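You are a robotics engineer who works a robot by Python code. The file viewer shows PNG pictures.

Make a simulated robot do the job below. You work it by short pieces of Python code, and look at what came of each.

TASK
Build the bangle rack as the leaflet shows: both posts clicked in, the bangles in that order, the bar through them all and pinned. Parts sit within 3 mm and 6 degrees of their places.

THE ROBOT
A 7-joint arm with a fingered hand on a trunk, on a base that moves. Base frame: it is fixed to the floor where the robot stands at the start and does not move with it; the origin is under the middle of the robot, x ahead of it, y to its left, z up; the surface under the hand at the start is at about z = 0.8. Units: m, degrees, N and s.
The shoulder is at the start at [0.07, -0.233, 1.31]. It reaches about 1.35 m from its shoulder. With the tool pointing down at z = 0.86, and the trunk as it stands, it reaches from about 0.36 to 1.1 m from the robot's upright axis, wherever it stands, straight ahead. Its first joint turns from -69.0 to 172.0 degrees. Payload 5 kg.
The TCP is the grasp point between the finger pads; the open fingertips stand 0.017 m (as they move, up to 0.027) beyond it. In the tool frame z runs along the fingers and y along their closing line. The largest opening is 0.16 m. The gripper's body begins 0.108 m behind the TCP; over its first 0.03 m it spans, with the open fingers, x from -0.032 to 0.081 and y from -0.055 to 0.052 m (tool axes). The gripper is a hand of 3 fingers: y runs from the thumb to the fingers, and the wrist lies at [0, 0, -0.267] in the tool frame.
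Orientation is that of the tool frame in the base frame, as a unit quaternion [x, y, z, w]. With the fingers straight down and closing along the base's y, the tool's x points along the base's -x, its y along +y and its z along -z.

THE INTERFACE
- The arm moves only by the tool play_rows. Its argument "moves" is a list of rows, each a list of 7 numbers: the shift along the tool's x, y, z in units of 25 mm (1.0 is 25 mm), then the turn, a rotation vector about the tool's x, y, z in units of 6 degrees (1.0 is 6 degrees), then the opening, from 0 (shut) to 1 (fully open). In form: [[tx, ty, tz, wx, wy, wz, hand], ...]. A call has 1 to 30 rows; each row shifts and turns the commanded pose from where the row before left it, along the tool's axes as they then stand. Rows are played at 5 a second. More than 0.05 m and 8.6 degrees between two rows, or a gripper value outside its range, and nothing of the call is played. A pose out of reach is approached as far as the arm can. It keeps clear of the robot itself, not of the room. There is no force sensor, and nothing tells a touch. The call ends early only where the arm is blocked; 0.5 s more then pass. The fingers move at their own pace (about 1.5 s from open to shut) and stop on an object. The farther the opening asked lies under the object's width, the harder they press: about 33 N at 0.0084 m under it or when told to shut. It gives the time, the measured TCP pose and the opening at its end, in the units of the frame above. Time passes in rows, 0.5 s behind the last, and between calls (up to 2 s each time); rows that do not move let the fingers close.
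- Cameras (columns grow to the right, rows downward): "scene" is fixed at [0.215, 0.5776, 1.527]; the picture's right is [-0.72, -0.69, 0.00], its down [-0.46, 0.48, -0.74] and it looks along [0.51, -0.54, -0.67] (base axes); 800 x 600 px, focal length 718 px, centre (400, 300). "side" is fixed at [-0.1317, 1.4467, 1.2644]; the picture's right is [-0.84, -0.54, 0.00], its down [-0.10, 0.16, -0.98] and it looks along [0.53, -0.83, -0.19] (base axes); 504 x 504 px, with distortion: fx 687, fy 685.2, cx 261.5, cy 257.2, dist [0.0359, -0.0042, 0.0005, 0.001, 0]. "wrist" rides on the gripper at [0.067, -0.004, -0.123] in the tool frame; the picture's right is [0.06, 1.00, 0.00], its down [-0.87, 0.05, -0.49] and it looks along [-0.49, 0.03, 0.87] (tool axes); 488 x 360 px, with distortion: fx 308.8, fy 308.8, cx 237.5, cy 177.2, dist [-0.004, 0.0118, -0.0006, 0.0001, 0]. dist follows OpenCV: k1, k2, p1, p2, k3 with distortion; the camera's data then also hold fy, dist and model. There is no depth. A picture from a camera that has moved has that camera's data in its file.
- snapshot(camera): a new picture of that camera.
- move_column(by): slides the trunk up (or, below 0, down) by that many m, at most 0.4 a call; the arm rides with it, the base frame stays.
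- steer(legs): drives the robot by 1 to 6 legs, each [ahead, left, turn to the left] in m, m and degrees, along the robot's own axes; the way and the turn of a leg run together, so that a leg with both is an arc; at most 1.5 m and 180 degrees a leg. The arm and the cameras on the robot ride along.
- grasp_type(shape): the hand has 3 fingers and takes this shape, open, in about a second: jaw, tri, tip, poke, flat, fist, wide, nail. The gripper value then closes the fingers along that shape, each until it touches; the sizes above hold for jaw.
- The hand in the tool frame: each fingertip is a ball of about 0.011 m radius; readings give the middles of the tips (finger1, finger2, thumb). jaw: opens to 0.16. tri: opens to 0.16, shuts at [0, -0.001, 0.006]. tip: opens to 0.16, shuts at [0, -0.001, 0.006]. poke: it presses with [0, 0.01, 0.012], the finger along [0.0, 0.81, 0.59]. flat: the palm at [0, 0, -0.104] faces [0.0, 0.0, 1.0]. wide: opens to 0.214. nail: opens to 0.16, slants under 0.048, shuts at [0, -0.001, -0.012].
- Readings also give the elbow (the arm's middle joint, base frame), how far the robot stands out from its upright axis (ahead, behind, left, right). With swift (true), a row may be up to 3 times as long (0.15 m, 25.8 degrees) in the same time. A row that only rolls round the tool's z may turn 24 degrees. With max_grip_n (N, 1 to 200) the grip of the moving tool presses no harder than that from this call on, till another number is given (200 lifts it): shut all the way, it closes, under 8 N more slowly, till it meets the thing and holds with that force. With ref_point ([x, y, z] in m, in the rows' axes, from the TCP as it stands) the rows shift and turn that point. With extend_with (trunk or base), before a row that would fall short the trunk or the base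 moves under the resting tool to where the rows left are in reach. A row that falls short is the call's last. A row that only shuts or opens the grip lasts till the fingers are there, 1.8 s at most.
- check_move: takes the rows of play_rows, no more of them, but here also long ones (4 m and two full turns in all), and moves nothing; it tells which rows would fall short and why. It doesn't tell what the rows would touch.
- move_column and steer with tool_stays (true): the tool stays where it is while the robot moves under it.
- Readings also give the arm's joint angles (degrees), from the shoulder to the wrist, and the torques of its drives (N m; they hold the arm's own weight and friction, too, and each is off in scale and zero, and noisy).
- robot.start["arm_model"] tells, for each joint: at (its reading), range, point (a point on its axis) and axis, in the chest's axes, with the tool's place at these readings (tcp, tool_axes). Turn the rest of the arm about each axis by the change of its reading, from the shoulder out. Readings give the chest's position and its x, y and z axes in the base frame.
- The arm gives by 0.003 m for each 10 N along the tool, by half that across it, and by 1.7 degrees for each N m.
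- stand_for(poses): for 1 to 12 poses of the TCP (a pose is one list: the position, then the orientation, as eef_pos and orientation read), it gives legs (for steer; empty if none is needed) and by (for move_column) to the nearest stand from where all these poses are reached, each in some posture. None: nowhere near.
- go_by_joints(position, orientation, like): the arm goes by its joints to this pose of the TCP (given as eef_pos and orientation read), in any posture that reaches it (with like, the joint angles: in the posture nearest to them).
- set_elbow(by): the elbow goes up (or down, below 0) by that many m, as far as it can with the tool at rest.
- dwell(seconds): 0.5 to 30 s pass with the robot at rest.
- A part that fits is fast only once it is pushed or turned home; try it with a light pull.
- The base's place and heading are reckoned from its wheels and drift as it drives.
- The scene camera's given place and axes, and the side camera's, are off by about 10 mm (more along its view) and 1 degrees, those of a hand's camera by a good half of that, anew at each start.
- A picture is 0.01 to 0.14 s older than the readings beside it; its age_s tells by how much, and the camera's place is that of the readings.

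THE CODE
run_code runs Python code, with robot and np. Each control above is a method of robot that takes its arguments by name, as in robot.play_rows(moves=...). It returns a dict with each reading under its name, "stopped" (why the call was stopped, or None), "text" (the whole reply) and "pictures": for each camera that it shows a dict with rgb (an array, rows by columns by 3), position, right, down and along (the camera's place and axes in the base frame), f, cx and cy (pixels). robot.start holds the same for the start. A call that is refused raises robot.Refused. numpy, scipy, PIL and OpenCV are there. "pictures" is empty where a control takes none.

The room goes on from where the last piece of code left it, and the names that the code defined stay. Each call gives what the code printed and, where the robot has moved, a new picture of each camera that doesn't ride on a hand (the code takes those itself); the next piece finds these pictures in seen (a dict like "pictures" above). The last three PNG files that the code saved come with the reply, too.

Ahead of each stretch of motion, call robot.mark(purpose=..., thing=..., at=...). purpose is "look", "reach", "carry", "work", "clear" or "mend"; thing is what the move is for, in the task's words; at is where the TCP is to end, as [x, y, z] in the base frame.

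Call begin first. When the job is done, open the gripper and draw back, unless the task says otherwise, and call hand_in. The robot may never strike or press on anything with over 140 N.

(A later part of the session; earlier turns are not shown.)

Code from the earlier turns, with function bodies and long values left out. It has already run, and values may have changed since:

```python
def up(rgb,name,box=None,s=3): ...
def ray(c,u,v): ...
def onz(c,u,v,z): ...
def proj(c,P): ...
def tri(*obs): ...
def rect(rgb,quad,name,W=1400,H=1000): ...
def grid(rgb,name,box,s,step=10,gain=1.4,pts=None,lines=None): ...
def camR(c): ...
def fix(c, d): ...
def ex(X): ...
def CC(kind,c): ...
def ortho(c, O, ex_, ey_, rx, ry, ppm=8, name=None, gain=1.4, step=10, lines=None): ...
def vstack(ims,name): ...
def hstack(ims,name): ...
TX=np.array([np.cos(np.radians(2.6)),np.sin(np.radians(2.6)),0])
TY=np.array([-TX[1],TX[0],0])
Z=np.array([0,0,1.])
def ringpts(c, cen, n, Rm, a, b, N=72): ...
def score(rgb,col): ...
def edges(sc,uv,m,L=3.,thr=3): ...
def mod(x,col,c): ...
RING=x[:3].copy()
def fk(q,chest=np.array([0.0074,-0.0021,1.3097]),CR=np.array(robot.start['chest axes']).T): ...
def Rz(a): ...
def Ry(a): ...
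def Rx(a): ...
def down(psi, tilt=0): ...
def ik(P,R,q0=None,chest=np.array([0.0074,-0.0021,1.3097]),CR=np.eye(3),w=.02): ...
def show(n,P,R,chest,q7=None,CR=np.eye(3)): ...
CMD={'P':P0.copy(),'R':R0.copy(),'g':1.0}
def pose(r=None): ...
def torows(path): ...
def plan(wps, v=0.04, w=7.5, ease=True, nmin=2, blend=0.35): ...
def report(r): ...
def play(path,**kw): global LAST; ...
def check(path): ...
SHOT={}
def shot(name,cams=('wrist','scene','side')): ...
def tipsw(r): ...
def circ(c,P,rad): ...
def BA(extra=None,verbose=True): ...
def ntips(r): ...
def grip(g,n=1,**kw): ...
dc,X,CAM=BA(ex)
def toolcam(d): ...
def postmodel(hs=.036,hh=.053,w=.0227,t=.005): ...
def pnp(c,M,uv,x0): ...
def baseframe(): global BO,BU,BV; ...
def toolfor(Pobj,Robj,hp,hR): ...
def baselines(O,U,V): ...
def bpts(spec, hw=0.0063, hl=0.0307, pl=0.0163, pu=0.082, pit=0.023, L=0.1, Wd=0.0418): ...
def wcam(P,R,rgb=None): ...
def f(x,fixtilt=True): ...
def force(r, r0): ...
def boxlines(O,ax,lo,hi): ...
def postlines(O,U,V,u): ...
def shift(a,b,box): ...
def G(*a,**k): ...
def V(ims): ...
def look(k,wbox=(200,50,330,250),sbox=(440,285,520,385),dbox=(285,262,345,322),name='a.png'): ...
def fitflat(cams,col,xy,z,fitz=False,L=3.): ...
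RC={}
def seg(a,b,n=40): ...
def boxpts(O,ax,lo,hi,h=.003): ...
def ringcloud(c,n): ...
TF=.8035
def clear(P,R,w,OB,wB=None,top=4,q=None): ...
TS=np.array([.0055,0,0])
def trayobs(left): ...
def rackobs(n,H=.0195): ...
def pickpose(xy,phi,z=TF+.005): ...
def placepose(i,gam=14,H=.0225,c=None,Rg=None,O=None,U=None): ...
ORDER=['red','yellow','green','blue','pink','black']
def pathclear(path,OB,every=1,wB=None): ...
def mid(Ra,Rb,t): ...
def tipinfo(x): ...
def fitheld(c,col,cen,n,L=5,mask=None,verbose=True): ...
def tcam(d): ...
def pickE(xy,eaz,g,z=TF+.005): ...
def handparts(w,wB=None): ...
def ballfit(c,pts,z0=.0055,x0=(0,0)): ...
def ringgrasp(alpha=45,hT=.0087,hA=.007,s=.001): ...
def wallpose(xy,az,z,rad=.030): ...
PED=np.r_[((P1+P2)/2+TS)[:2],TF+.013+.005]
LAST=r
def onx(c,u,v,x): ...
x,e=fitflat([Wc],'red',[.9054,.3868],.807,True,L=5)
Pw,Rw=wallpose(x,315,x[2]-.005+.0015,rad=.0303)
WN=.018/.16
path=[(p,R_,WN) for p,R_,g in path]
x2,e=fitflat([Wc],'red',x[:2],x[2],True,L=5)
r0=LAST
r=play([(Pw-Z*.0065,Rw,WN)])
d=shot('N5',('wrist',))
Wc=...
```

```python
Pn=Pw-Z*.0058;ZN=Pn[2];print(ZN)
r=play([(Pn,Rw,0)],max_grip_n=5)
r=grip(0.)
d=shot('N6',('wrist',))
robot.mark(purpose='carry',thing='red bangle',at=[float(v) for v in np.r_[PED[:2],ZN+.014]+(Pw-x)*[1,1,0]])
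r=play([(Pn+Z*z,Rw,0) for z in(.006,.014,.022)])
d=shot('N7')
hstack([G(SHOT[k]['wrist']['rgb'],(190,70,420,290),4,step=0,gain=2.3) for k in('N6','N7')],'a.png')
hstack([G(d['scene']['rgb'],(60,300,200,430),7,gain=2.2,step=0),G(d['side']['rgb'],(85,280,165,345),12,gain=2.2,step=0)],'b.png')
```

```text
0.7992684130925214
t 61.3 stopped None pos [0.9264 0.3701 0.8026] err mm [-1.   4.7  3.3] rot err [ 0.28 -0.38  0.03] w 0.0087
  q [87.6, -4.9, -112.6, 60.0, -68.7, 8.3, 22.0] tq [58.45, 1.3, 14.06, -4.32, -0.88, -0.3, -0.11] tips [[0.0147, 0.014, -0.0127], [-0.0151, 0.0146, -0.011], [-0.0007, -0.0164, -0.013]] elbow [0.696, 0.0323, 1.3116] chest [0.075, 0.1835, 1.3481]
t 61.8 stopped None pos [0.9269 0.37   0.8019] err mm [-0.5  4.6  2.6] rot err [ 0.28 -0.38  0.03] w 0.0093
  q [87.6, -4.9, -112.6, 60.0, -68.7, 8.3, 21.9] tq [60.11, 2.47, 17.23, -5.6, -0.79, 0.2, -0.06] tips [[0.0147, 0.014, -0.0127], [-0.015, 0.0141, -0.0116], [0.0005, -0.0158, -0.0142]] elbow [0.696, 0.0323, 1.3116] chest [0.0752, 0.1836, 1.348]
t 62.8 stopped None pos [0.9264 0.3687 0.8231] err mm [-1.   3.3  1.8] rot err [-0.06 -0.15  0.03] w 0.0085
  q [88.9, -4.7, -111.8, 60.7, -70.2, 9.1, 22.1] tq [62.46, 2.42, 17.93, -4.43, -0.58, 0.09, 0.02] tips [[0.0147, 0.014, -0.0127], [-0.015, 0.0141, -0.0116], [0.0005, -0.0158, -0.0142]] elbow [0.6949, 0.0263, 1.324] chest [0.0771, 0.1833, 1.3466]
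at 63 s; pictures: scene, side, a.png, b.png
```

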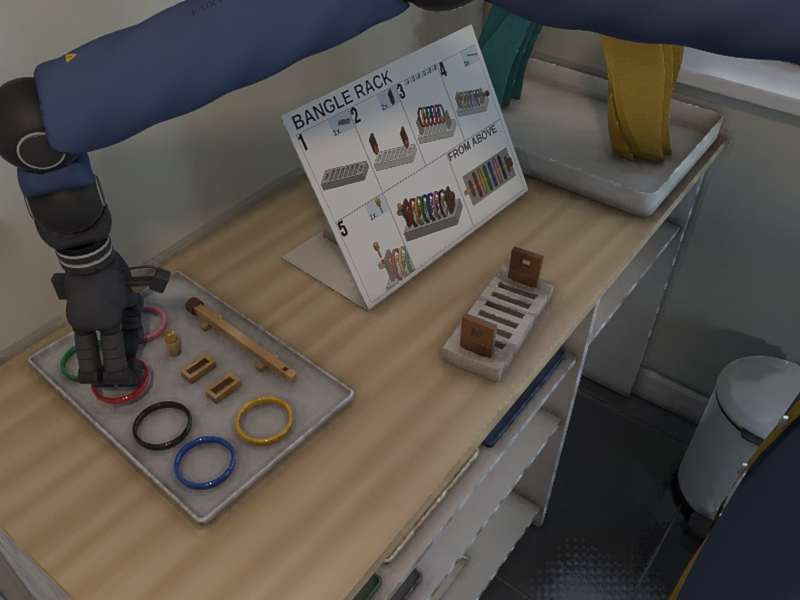

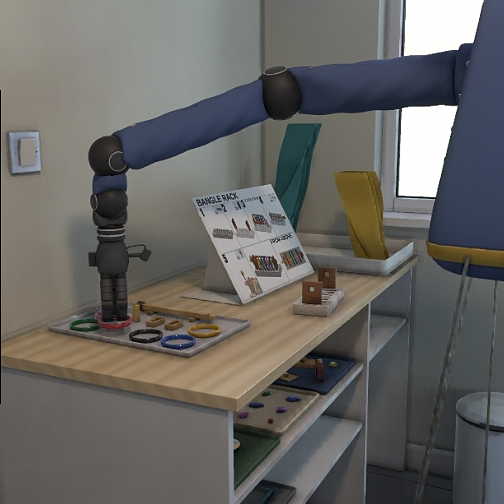

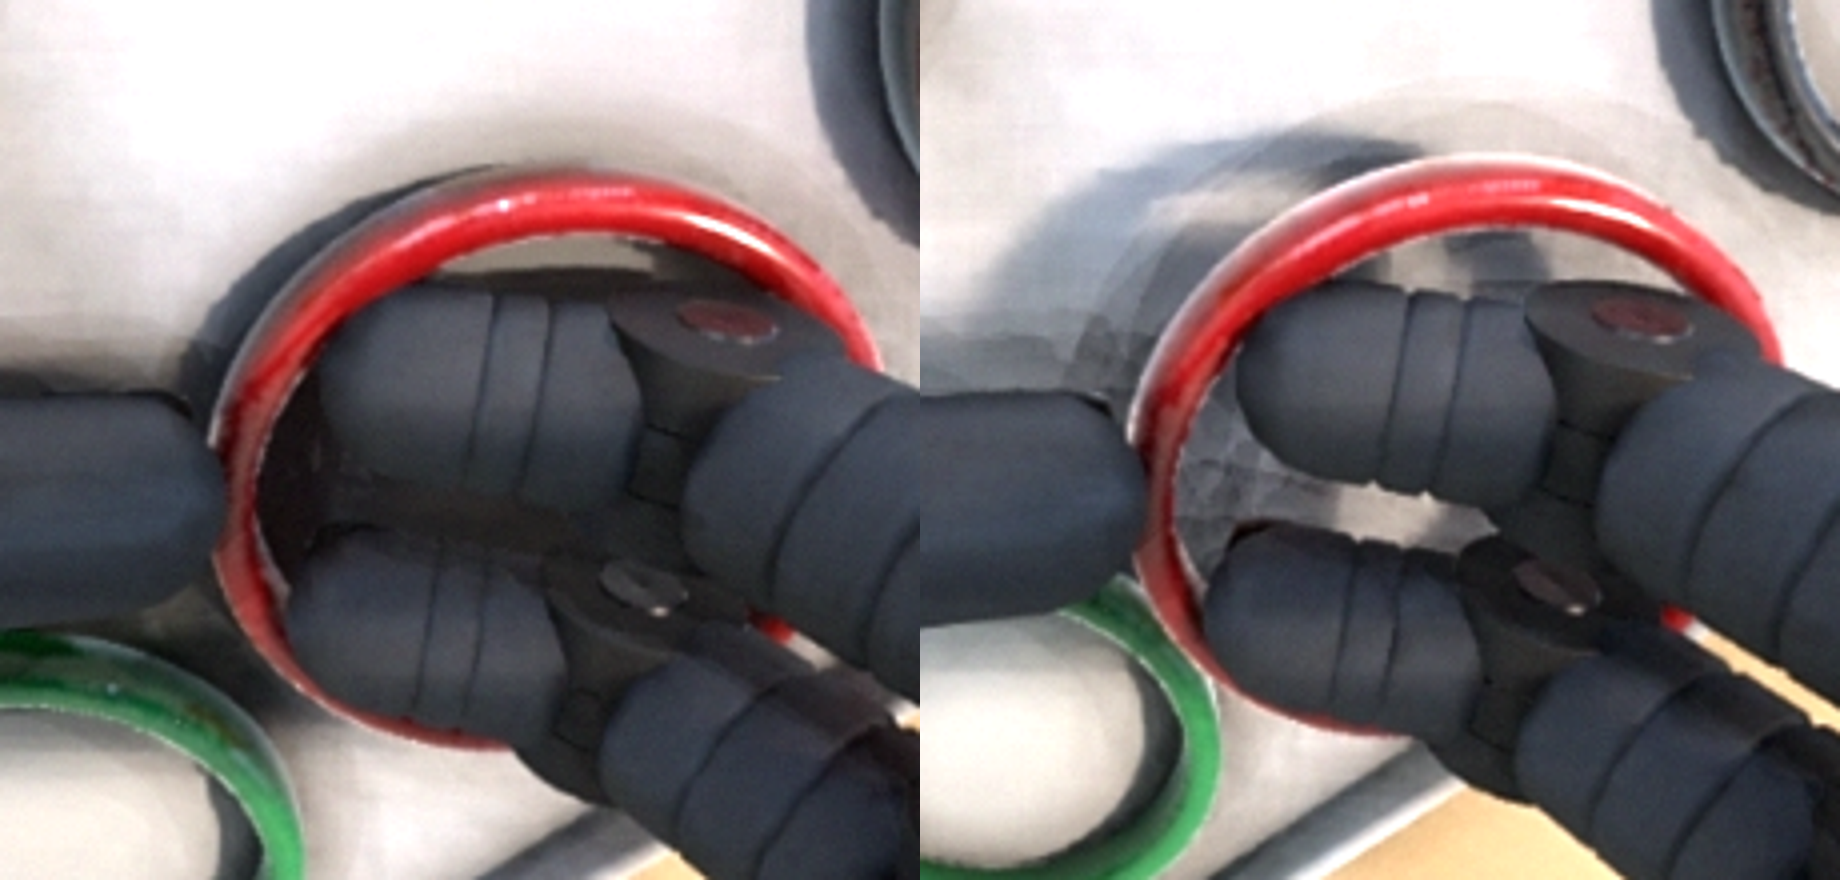

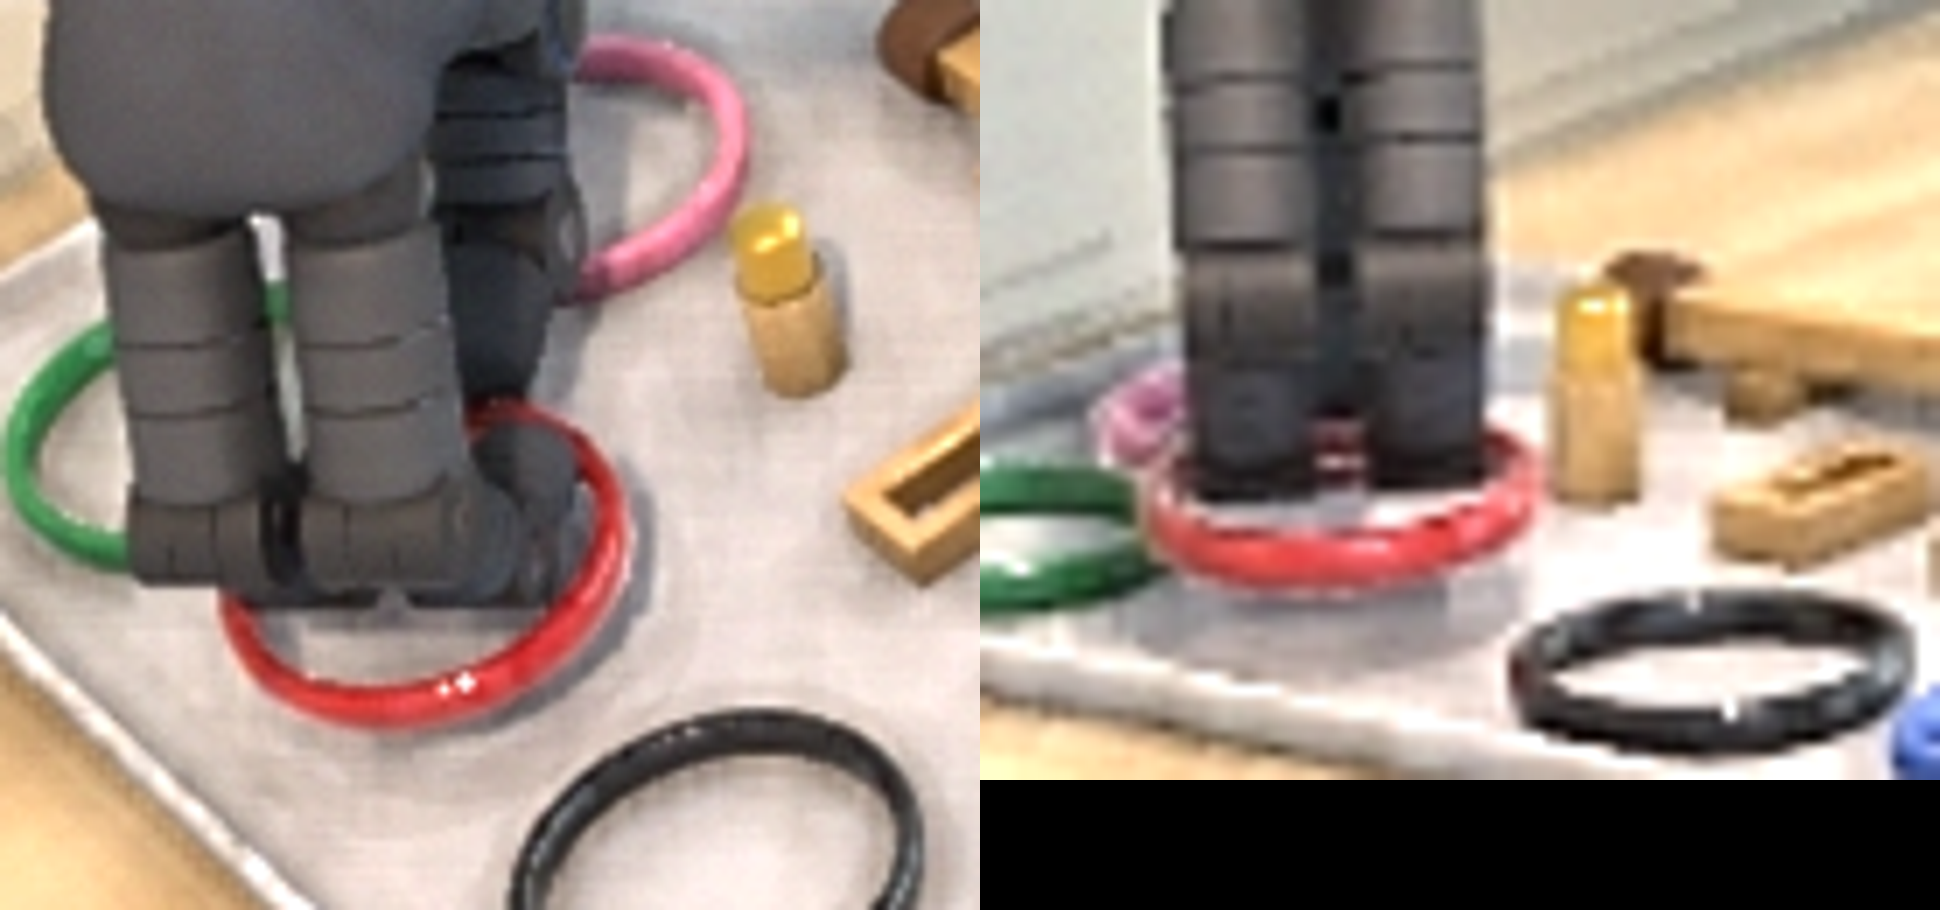

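```python
d=shot('N8',('wrist',))
for k in('N6','N7','N8'):
    c_,n_=fitheld(tcam(SHOT[k]),'red',[0,.031,-.006],[0,0,-1],verbose=False);print(k,c_*1e3,np.degrees(n_[:2]))
print(shift(SHOT['N7']['wrist']['rgb'],SHOT['N8']['wrist']['rgb'],(270,105,380,135)))
Sn=CC('scene',SHOT['N7']['scene'])
for col in('blue','black','yellow'): print(col,fitflat([Sn],col,RC[col][:2],.8097)[0]-RC[col])
ortho(CC('scene',SHOT['B5']['scene']),[0,0,.8175],[0,1,0],[1,0,0],(210,360),(780,940),7,'a.png',step=10)
```

```text
N6 [-0.7282 30.0306 -9.1012] [-1.4387  0.7909]
N7 [-0.5557 29.787  -7.1708] [-0.6948  3.4909]
N8 [-0.4692 29.6946 -7.2798] [-0.8571  3.5284]
(array([ 0., -0.]), 0.999)
blue [-0. -0.  0.]
black [ 0.0001 -0.     -0.    ]
yellow [-0.0001  0.0001  0.    ]
at 63 s; pictures: a.png
```

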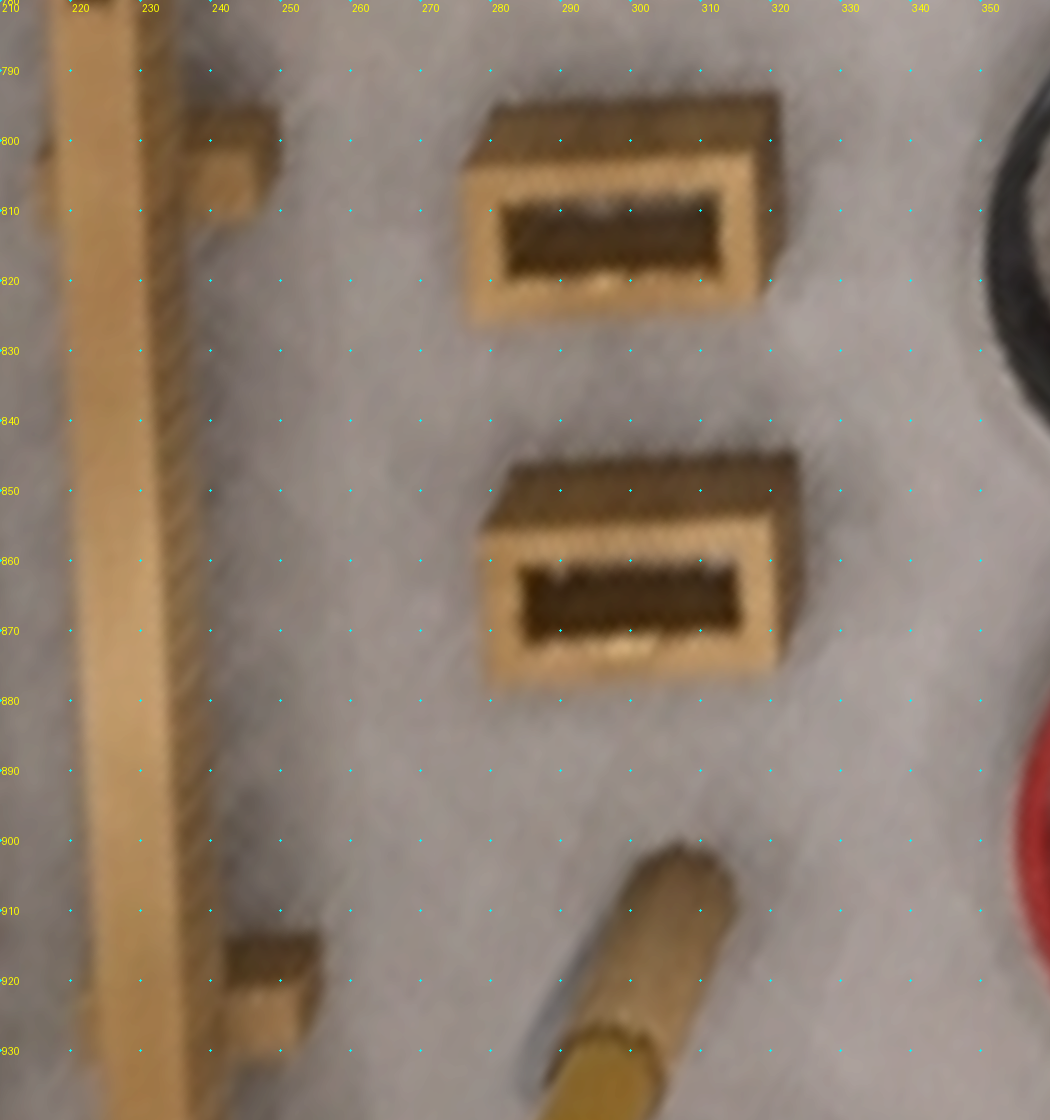

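```python
PED=np.array([.8413,.2965,.8205])
Ps=np.r_[(PED-Rw@[-.0005,.0297,0])[:2],ZN+.0157]
path=plan([(CMD['P']+[-.002,-.002,.024],Rw,0),(Ps+[.004,.006,.032],Rw,0),(Ps+Z*.008,Rw,0)],v=.022)+[(Ps+Z*.003,Rw,0),(Ps,Rw,0)]
r=play(path)
d=shot('N9')
hstack([G(d['wrist']['rgb'],(150,50,420,290),3.5,step=0,gain=2.3),G(d['scene']['rgb'],(150,320,270,430),7.6,gain=2.2,step=0)],'a.png')
```

```text
t 65.3 stopped None pos [0.8616 0.2796 0.8175] err mm [-0.3  4.5  2.5] rot err [0.   0.   0.03] w 0.0072
  q [91.3, 7.0, -113.3, 82.0, -67.3, 4.1, 30.4] tq [61.74, 1.53, 20.1, -3.09, -0.37, 0.24, -0.02] tips [[0.0147, 0.014, -0.0127], [-0.0151, 0.0127, -0.011], [0.0, -0.0155, -0.0131]] elbow [0.7006, -0.0852, 1.3436] chest [0.0771, 0.1812, 1.3437]
at 65 s; pictures: scene, side, a.png
```

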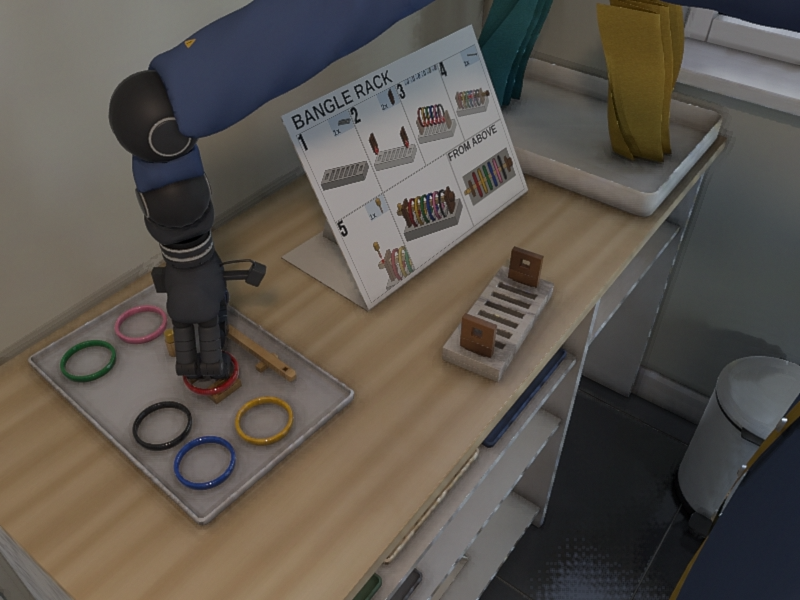

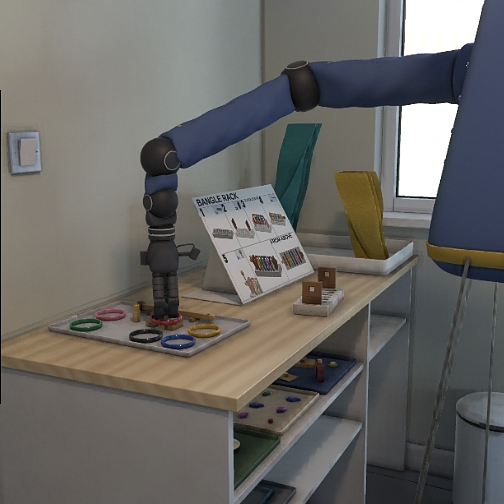

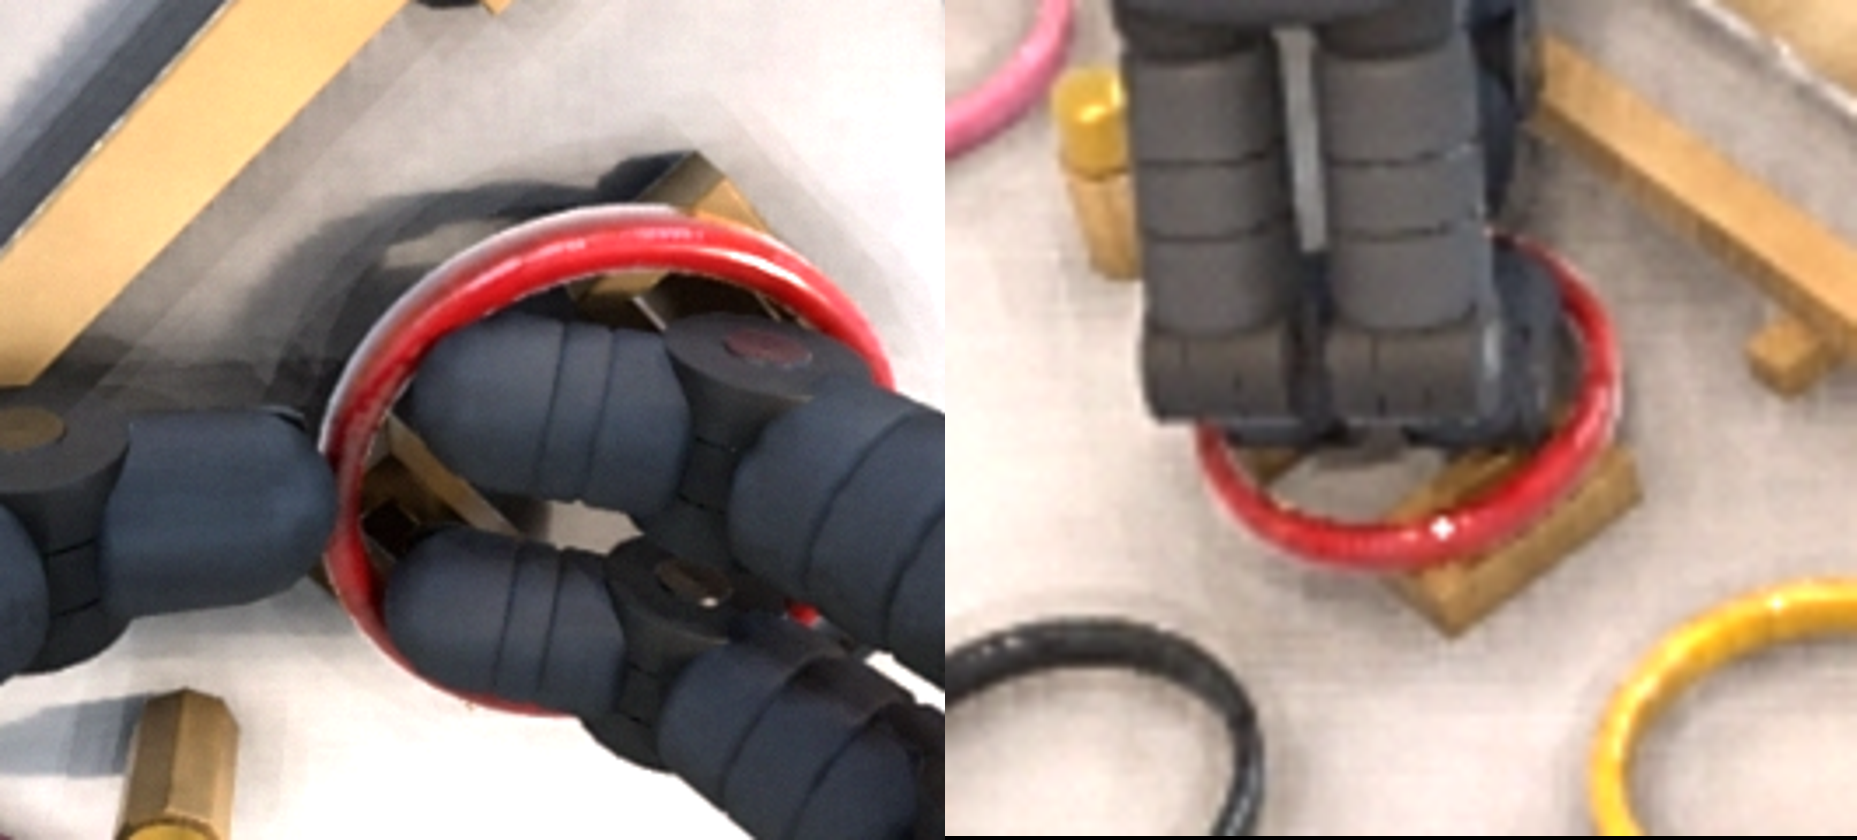

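```python
OFF=np.array([.0017,-.0017,0])   # scene frame -> command frame after the drive
def trayobs2(left):
    OB=trayobs(left)
    OB['hold']=np.vstack([boxpts([x_,y_,0],[TX,TY,Z],[-.011,-.021,TF],[.011,.021,TF+.013]) for x_,y_ in((.8137,.2968),(.8657,.2992))])
    return {k:v+OFF for k,v in OB.items()}
gc,gR=ringgrasp(45,hT=.0015,hA=.0015,s=.001)
for phi in(110,115,120,125,130,135):
    P,R=pickpose(PED,phi,TF+.018);print(phi,clear(P,R,.080,trayobs2(ORDER[1:])))
robot.mark(purpose='clear',thing='red bangle',at=[float(v) for v in Ps+Z*.03])
r=play([(Ps,Rw,WN)],max_grip_n=30)
PHI=125;Pg,Rg=pickpose(PED,PHI,TF+.018);WO=.080/.16
path=plan([(Ps+Z*.024,Rw,WN),(Pg+Z*.04+(Ps-Pg)*[.3,.3,0],mid(Rw,Rg,.6),WO),(Pg+Z*.022,Rg,WO)],v=.025)
robot.mark(purpose='reach',thing='red bangle',at=[float(v) for v in Pg])
check(path);r=play(path)
d=shot('N10');Wc=wcam(CMD['P'],CMD['R'],d['wrist']['rgb'])
x,e=fitflat([Wc],'red',PED[:2],TF+.017,True,L=8);print(x,e)
grid(Wc['rgb'],'a.png',(0,0,488,300),3.5,step=0,gain=1.8,pts=ringpts(Wc,x,Z,*RING)[0])
```

```text
110 [(-8.2, 'bar', 'Ttip'), (0.7, 'black', '1tip'), (17.5, 'hold', 'Ttip'), (36.1, 'blue', '1mid')]
115 [(-7.7, 'bar', 'Ttip'), (1.6, 'black', '1tip'), (16.1, 'hold', 'Ttip'), (34.5, 'blue', '1mid')]
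120 [(-6.8, 'bar', 'Ttip'), (3.1, 'black', '1tip'), (14.4, 'hold', 'Ttip'), (33.3, 'blue', '1mid')]
125 [(-5.9, 'bar', 'Ttip'), (5.2, 'black', '1tip'), (12.4, 'hold', 'Ttip'), (32.8, 'blue', '1mid')]
130 [(-4.5, 'bar', 'Ttip'), (7.8, 'black', '1tip'), (10.0, 'hold', 'Ttip'), (31.7, 'yellow', '1mid')]
135 [(-3.1, 'bar', 'Ttip'), (7.4, 'hold', 'Ttip'), (10.9, 'black', '1tip'), (28.0, 'yellow', '1mid')]
t 66.5 stopped None pos [0.8618 0.2796 0.818 ] err mm [-0.1  4.5  3. ] rot err [ 0.04 -0.11  0.03] w 0.0157
  q [91.3, 7.0, -113.3, 82.0, -67.2, 4.1, 30.4] tq [61.91, 3.0, 20.07, -3.5, -0.55, 0.0, -0.17] tips [[0.0146, 0.0191, -0.0122], [-0.0147, 0.0195, -0.0111], [-0.0002, -0.0205, -0.013]] elbow [0.7006, -0.0852, 1.3436] chest [0.077, 0.1812, 1.3438]
10 every row is in reach
fingertips at the last pose, as now bent (base frame): [[0.815, 0.307, 0.856], [0.835, 0.316, 0.877], [0.842, 0.277, 0.862]]
t 69.0 stopped None pos [0.8406 0.2966 0.8565] err mm [-1.3  0.7  2.5] rot err [-0.18 -0.24 -0.06] w 0.0797
  q [82.7, 26.8, -110.1, 112.2, -29.2, -44.3, 36.7] tq [52.67, 2.9, 21.12, 2.4, 1.62, -0.36, -0.12] tips [[0.0152, 0.0509, 0.006], [-0.0148, 0.0509, 0.0063], [-0.0003, -0.0526, 0.0054]] elbow [0.6497, -0.2747, 1.2607] chest [0.0761, 0.1799, 1.3397]
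[0.8404 0.2981 0.819 ] 0.2924047760290744
at 69 s; pictures: scene, side, a.png
```

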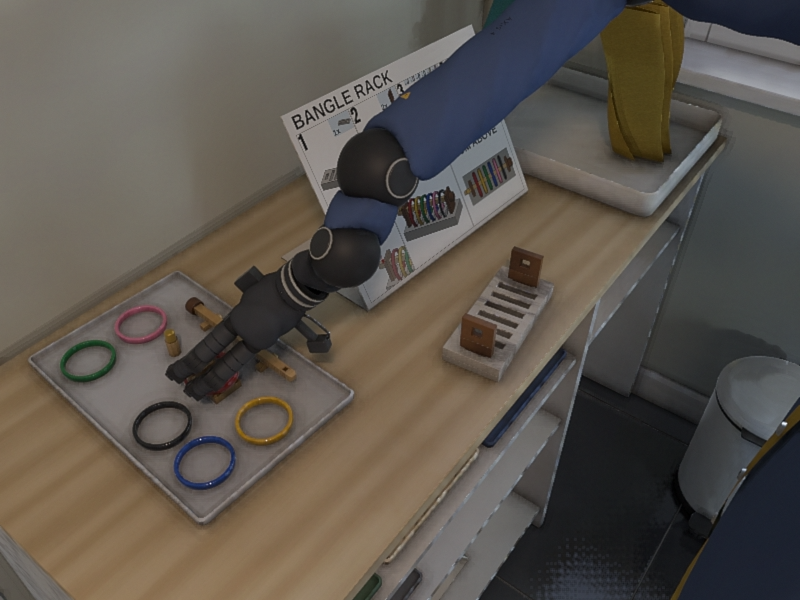

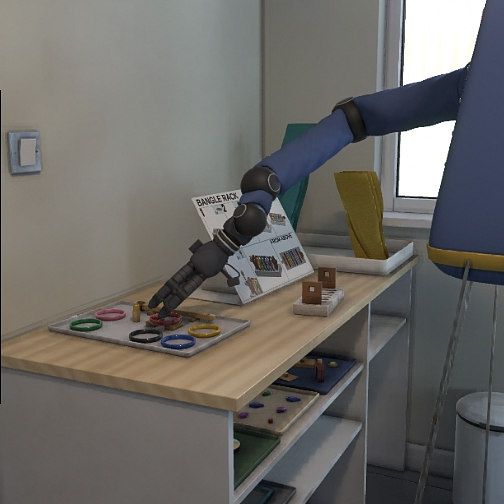

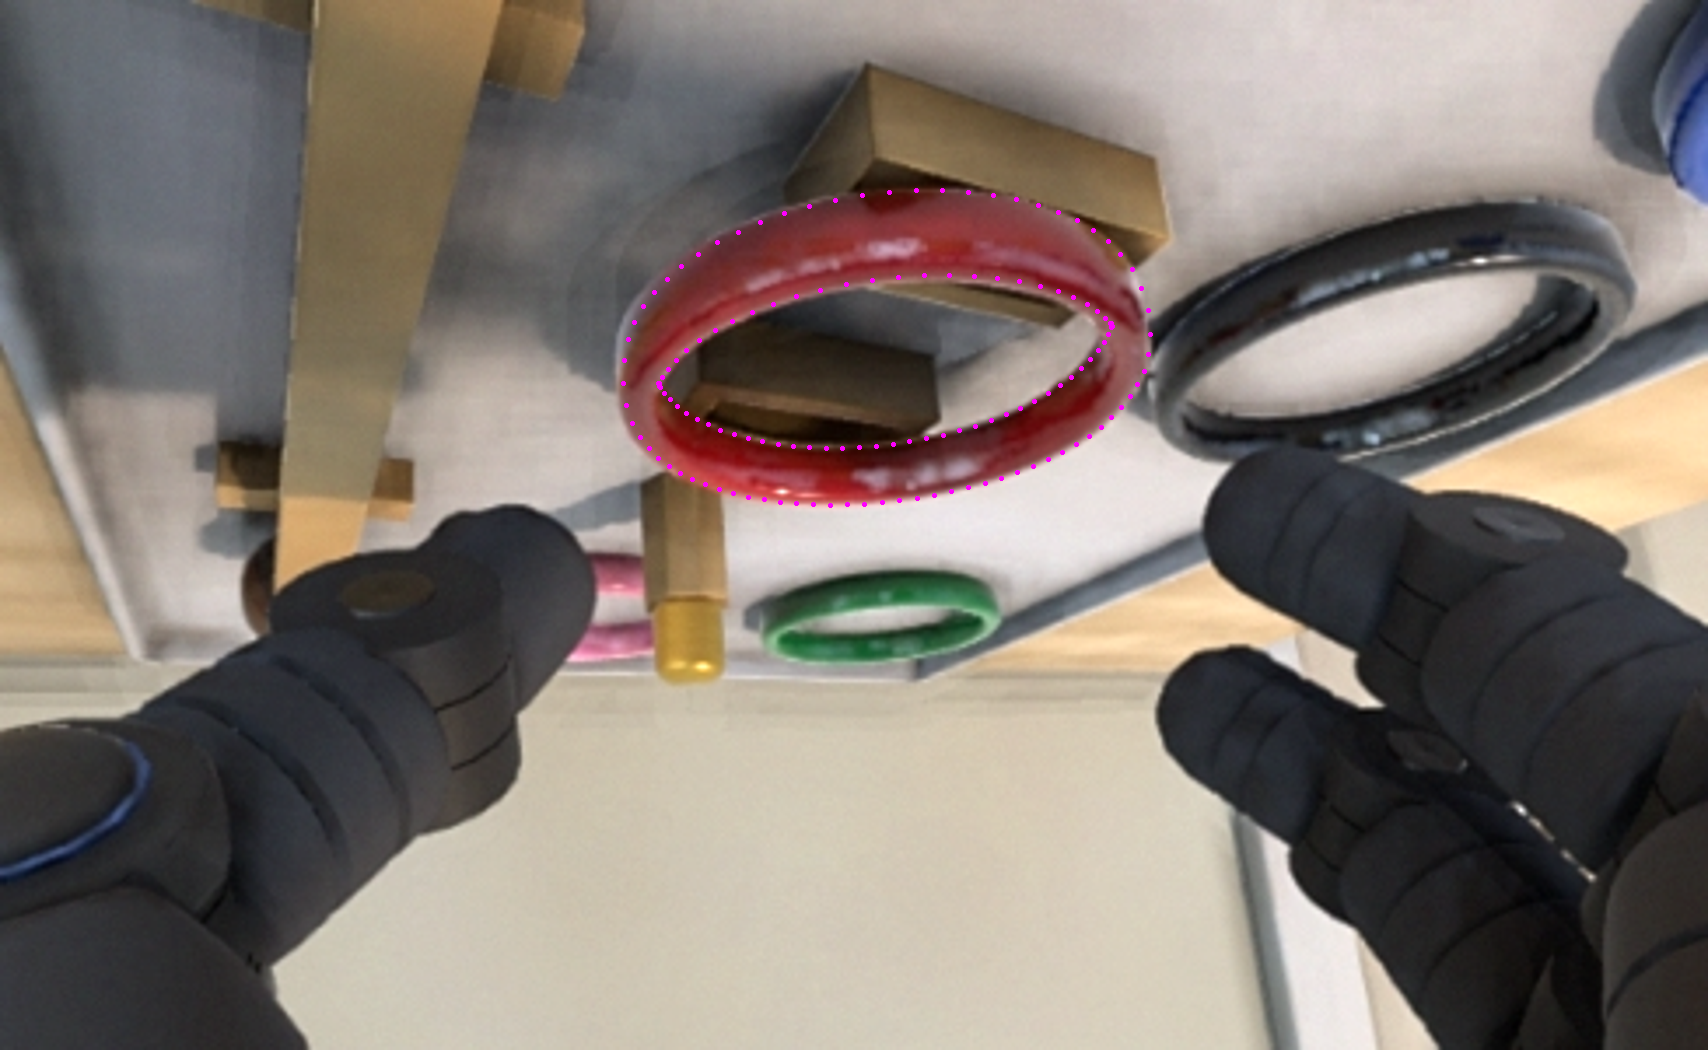

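```python
TF=.8015
def trayobs2(left):
    OB={c:ringcloud(np.r_[RC[c][:2],TF+.005],Z) for c in left}
    cs=[(.675,.427),(1.052,.445),(1.062,.201),(.685,.184)]
    OB['rim']=np.vstack([seg([*cs[i],TF+.007],[*cs[(i+1)%4],TF+.007],200) for i in range(4)])
    OB['pin']=boxpts(np.r_[X['pintop'][:2],0]+TS,[TX,TY,Z],[-.007,-.007,TF],[.007,.007,TF+.038])
    OB['hold']=np.vstack([boxpts([x_,y_,0],[TX,TY,Z],[-.011,-.021,TF],[.011,.021,TF+.013]) for x_,y_ in((.8137,.2968),(.8657,.2992))])
    b=np.r_[X['barhole'][:2],0]+TS
    OB['bar']=np.vstack([boxpts(b,[TX,TY,Z],[-.018,-.006,TF+.007],[.186,.006,TF+.0195],.002),boxpts(b,[TX,TY,Z],[.186,-.011,TF+.002],[.2,.011,TF+.0245])])
    OB['leaf']=np.vstack([seg(X['lfBL']+(X['lfBR']-X['lfBL'])*t,X['lfTL']+(X['lfTR']-X['lfTL'])*t) for t in np.linspace(0,1,40)])
    return {k:v+OFF*.5 for k,v in OB.items()}
def handparts(w,wB=None):
    out=[]
    for nm,x_,sg,ww,rr in(('1',.015,1,w,.0103),('2',-.015,1,w if wB is None else wB,.0103),('T',0,-1,w,.0117)):
        y=ww/2+.011+(.001 if sg<0 else 0)
        tip=np.array([x_,sg*y,.0055]);dip=np.array([x_,sg*(y+.015-.07*ww),-.018]);pip=np.array([x_,sg*(.052+.27*ww),-.053]);mcp=[x_,sg*.032,-.108]
        k=np.array([.0045,0,0]);nl=np.array([x_,sg*(y+.002),.0185])
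        out+=[(tip,dip,rr,nm+'tip'),(nl-k*1.2,nl+k*1.2,.001,nm+'nail'),(dip-k,dip+k,rr+.002,nm+'dip'),(dip,pip,.0125,nm+'mid'),(pip-k,pip+k,.016,nm+'pip'),(pip,mcp,.0145,nm+'prox')]
    out+=[([0,-.02,-.135],[0,.02,-.135],.036,'palm'),([0,0,-.15],[0,0,-.27],.036,'wrist'),([.03,-.01,-.135],[.074,-.011,-.13],.007,'arm'),([.073,-.011,-.126],[.08,-.011,-.137],.016,'cam')]
    return out
for phi in(125,130,135,138,141,144):
    P,R=pickpose(x,phi,x[2]);print(phi,clear(P,R,.079,trayobs2(ORDER[1:])),clear(P,R,.068,trayobs2(ORDER[1:]),top=2))
```

```text
125 [(-3.7, 'bar', 'Tdip'), (2.0, 'black', '1nail'), (11.3, 'hold', 'Ttip'), (28.9, 'blue', '1dip')] [(-2.1, 'bar', 'Tdip'), (5.9, 'black', '1nail')]
130 [(-3.5, 'bar', 'Tdip'), (4.7, 'black', '1nail'), (8.9, 'hold', 'Ttip'), (27.4, 'yellow', '1dip')] [(-1.6, 'bar', 'Tdip'), (4.6, 'hold', 'Ttip')]
135 [(-3.1, 'bar', 'Tdip'), (6.2, 'hold', 'Ttip'), (7.5, 'black', '1nail'), (23.7, 'yellow', '1dip')] [(-0.7, 'bar', 'Tdip'), (2.2, 'hold', 'Ttip')]
138 [(-2.5, 'bar', 'Tdip'), (4.5, 'hold', 'Ttip'), (9.3, 'black', '1nail'), (21.7, 'yellow', '1dip')] [(0.0, 'bar', 'Tdip'), (0.8, 'hold', 'Ttip')]
141 [(-1.8, 'bar', 'Tdip'), (2.6, 'hold', 'Ttip'), (11.0, 'black', '1nail'), (19.8, 'yellow', '1dip')] [(-0.8, 'hold', 'Ttip'), (0.9, 'bar', 'Tdip')]
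144 [(-0.8, 'bar', 'Tdip'), (0.9, 'hold', 'Ttip'), (13.0, 'black', '1nail'), (18.1, 'yellow', '1dip')] [(-2.3, 'hold', 'Ttip'), (2.0, 'bar', 'Tdip')]
at 69 s; pictures: none, as the robot has not moved
```

```python
gc,gR=ringgrasp(43,hT=.0045,hA=.002,s=.0005);PHI=138
Pg,Rg=pickpose(x,PHI,x[2]);WO=.077/.16
print(clear(Pg,Rg,.077,trayobs2(ORDER[1:])),clear(Pg,Rg,.068,trayobs2(ORDER[1:]),top=2))
r=play([(p,R_,WO) for p,R_,g in plan([(Pg+Z*.008,Rg,WO),(Pg,Rg,WO)],v=.012,w=6)])
d=shot('N11');Wc=wcam(CMD['P'],CMD['R'],d['wrist']['rgb'])
x2,e=fitflat([Wc],'red',x[:2],x[2],True,L=6);print(x2,e)
def tipsrel(x):
    F=CMD['R']@gR
    for nm,t in(('T',[-.001,-.050,.0055]),('A',[.0147,.0485,.0055])): print(nm,((CMD['P']+CMD['R']@t-x)@F*1e3).round(1))
tipsrel(x2)
grid(Wc['rgb'],'a.png',(0,40,488,280),3.5,step=0,gain=1.8,pts=ringpts(Wc,x2,Z,*RING)[0])
```

```text
[(2.1, 'bar', 'Tdip'), (4.8, 'hold', 'Ttip'), (9.2, 'black', '1nail'), (22.8, 'yellow', '1dip')] [(2.1, 'hold', 'Ttip'), (3.9, 'bar', 'Tdip')]
t 70.4 stopped None pos [0.8398 0.3021 0.8331] err mm [-1.7  3.7  1.8] rot err [-0.02 -0.43 -0.26] w 0.0762
  q [83.6, 27.8, -112.8, 109.3, -24.1, -32.7, 22.9] tq [52.67, 3.32, 22.42, 1.49, 1.97, -0.06, -0.26] tips [[0.0142, 0.0496, 0.0061], [-0.0154, 0.0489, 0.0066], [-0.0003, -0.0501, 0.0046]] elbow [0.6469, -0.2838, 1.2667] chest [0.076, 0.1803, 1.3364]
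[0.8411 0.2965 0.82  ] 0.3363141384335544
T [-48.7  -0.2   2.9]
A [51.  -0.7  2.1]
at 70 s; pictures: scene, side, a.png
```

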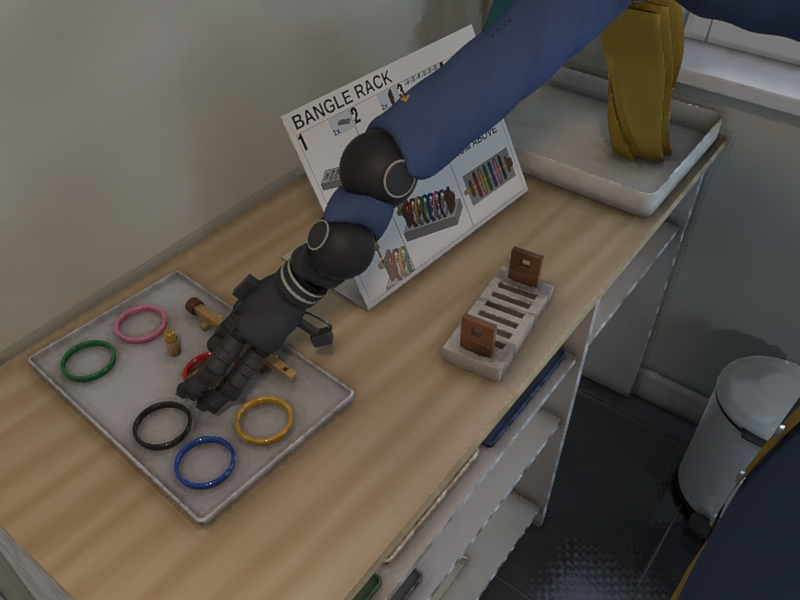

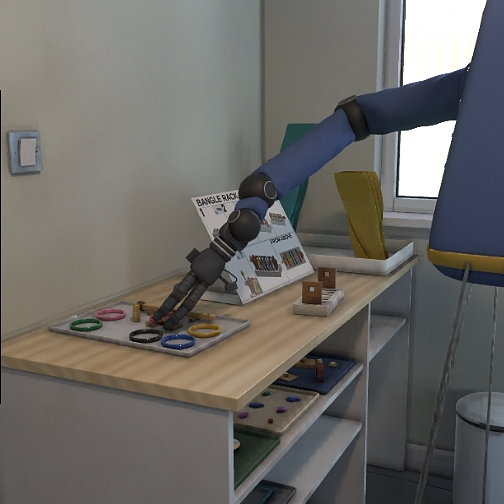

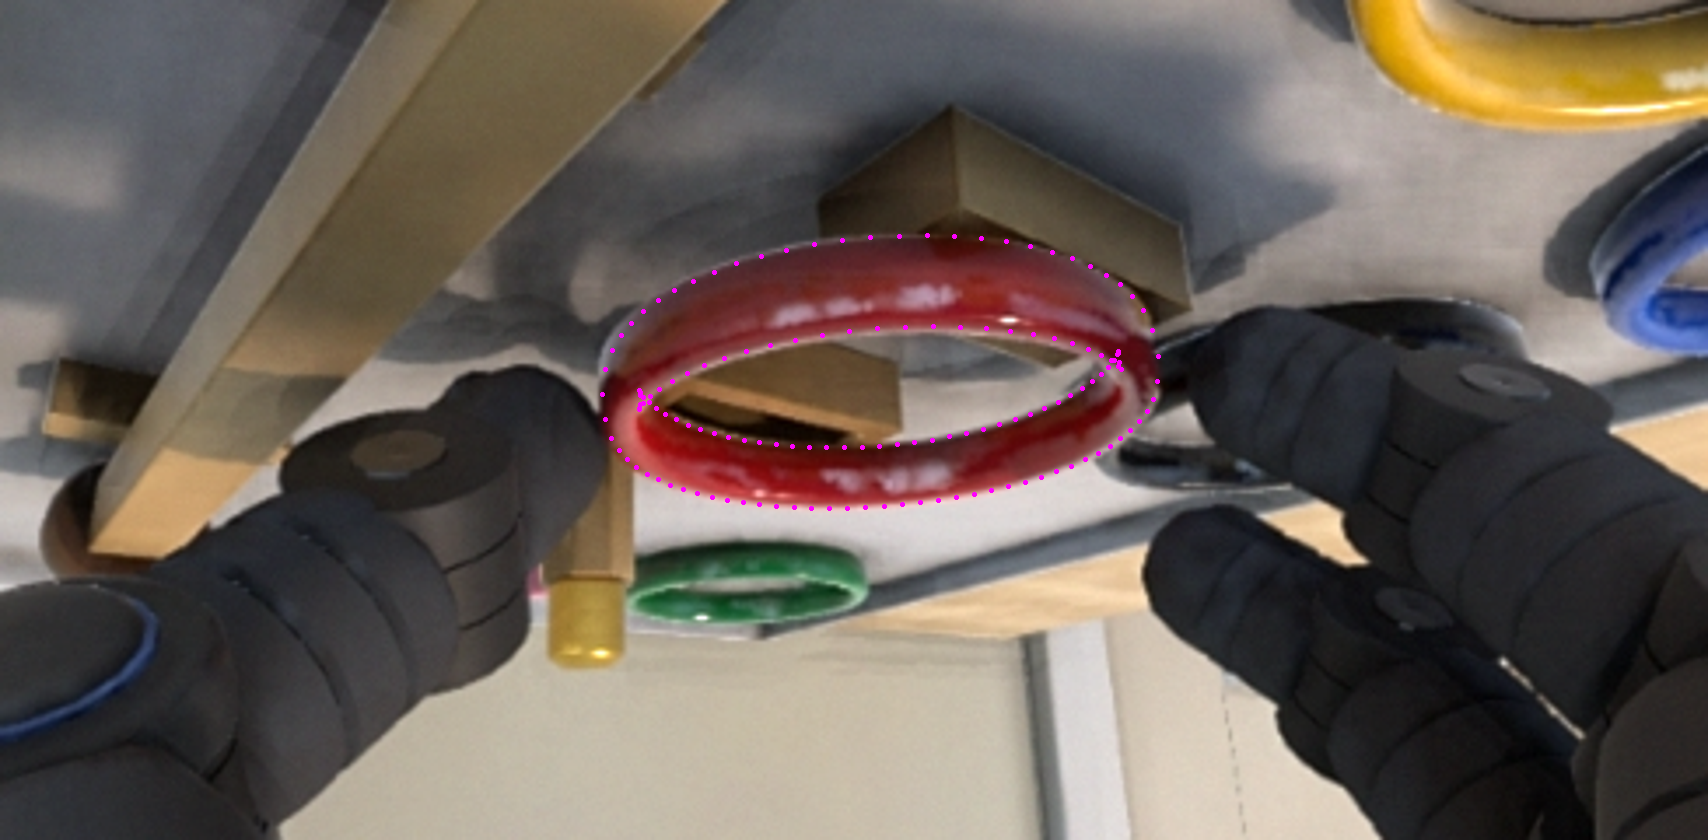

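```python
Pg=Pg-(Rg@gR[:,0])*.0012;GC=.062/.16
r=play([(Pg,Rg,GC)]*5,max_grip_n=6)
d=shot('N12',('wrist',));c2,n2=fitheld(tcam(d),'red',gc,gR[:,2])
robot.mark(purpose='carry',thing='red bangle',at=[float(v) for v in placepose(0)[0]])
r=play([(Pg+Z*z,Rg,GC) for z in(.004,.012,.022)])
d=shot('N13',('wrist',));c3,n3=fitheld(tcam(d),'red',c2,n2,L=8)
vstack([G(SHOT[k]['wrist']['rgb'],(100,70,420,230),4.5,step=0,gain=2) for k in('N12','N13')],'a.png')
```

```text
t 71.5 stopped None pos [0.8409 0.3005 0.8321] err mm [-1.5  2.9  0.8] rot err [-0.02 -0.43 -0.26] w 0.068
  q [83.5, 27.9, -112.8, 109.2, -24.0, -32.6, 22.8] tq [53.65, 2.83, 21.6, 2.57, 1.91, -0.07, -0.12] tips [[0.015, 0.0449, 0.0021], [-0.0147, 0.0408, 0.004], [0.0004, -0.0445, 0.0021]] elbow [0.6423, -0.2798, 1.263] chest [0.076, 0.1803, 1.3364]
ring cen [8.8 1.  5.5] n [-0.6824  0.1009 -0.724 ] rel to plan (d,e,n) mm [1.7 1.4 2.3] tilt [ 0.  -0.3] med 0.35 218
t 72.6 stopped None pos [0.8413 0.2989 0.8548] err mm [-1.1  1.3  1.5] rot err [-0.02 -0.43 -0.26] w 0.068
  q [85.1, 28.2, -112.2, 110.5, -25.9, -32.2, 24.7] tq [53.66, 2.59, 21.54, 0.81, 1.79, -0.05, -0.1] tips [[0.015, 0.0449, 0.0021], [-0.0147, 0.0408, 0.004], [0.0004, -0.0445, 0.0021]] elbow [0.6461, -0.2855, 1.2806] chest [0.0764, 0.1806, 1.3378]
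ring cen [8.9 1.1 5.1] n [-0.6832  0.105  -0.7226] rel to plan (d,e,n) mm [1.8 1.7 2.5] tilt [ 0.3 -0.4] med 0.41 220
at 73 s; pictures: scene, side, a.png
```

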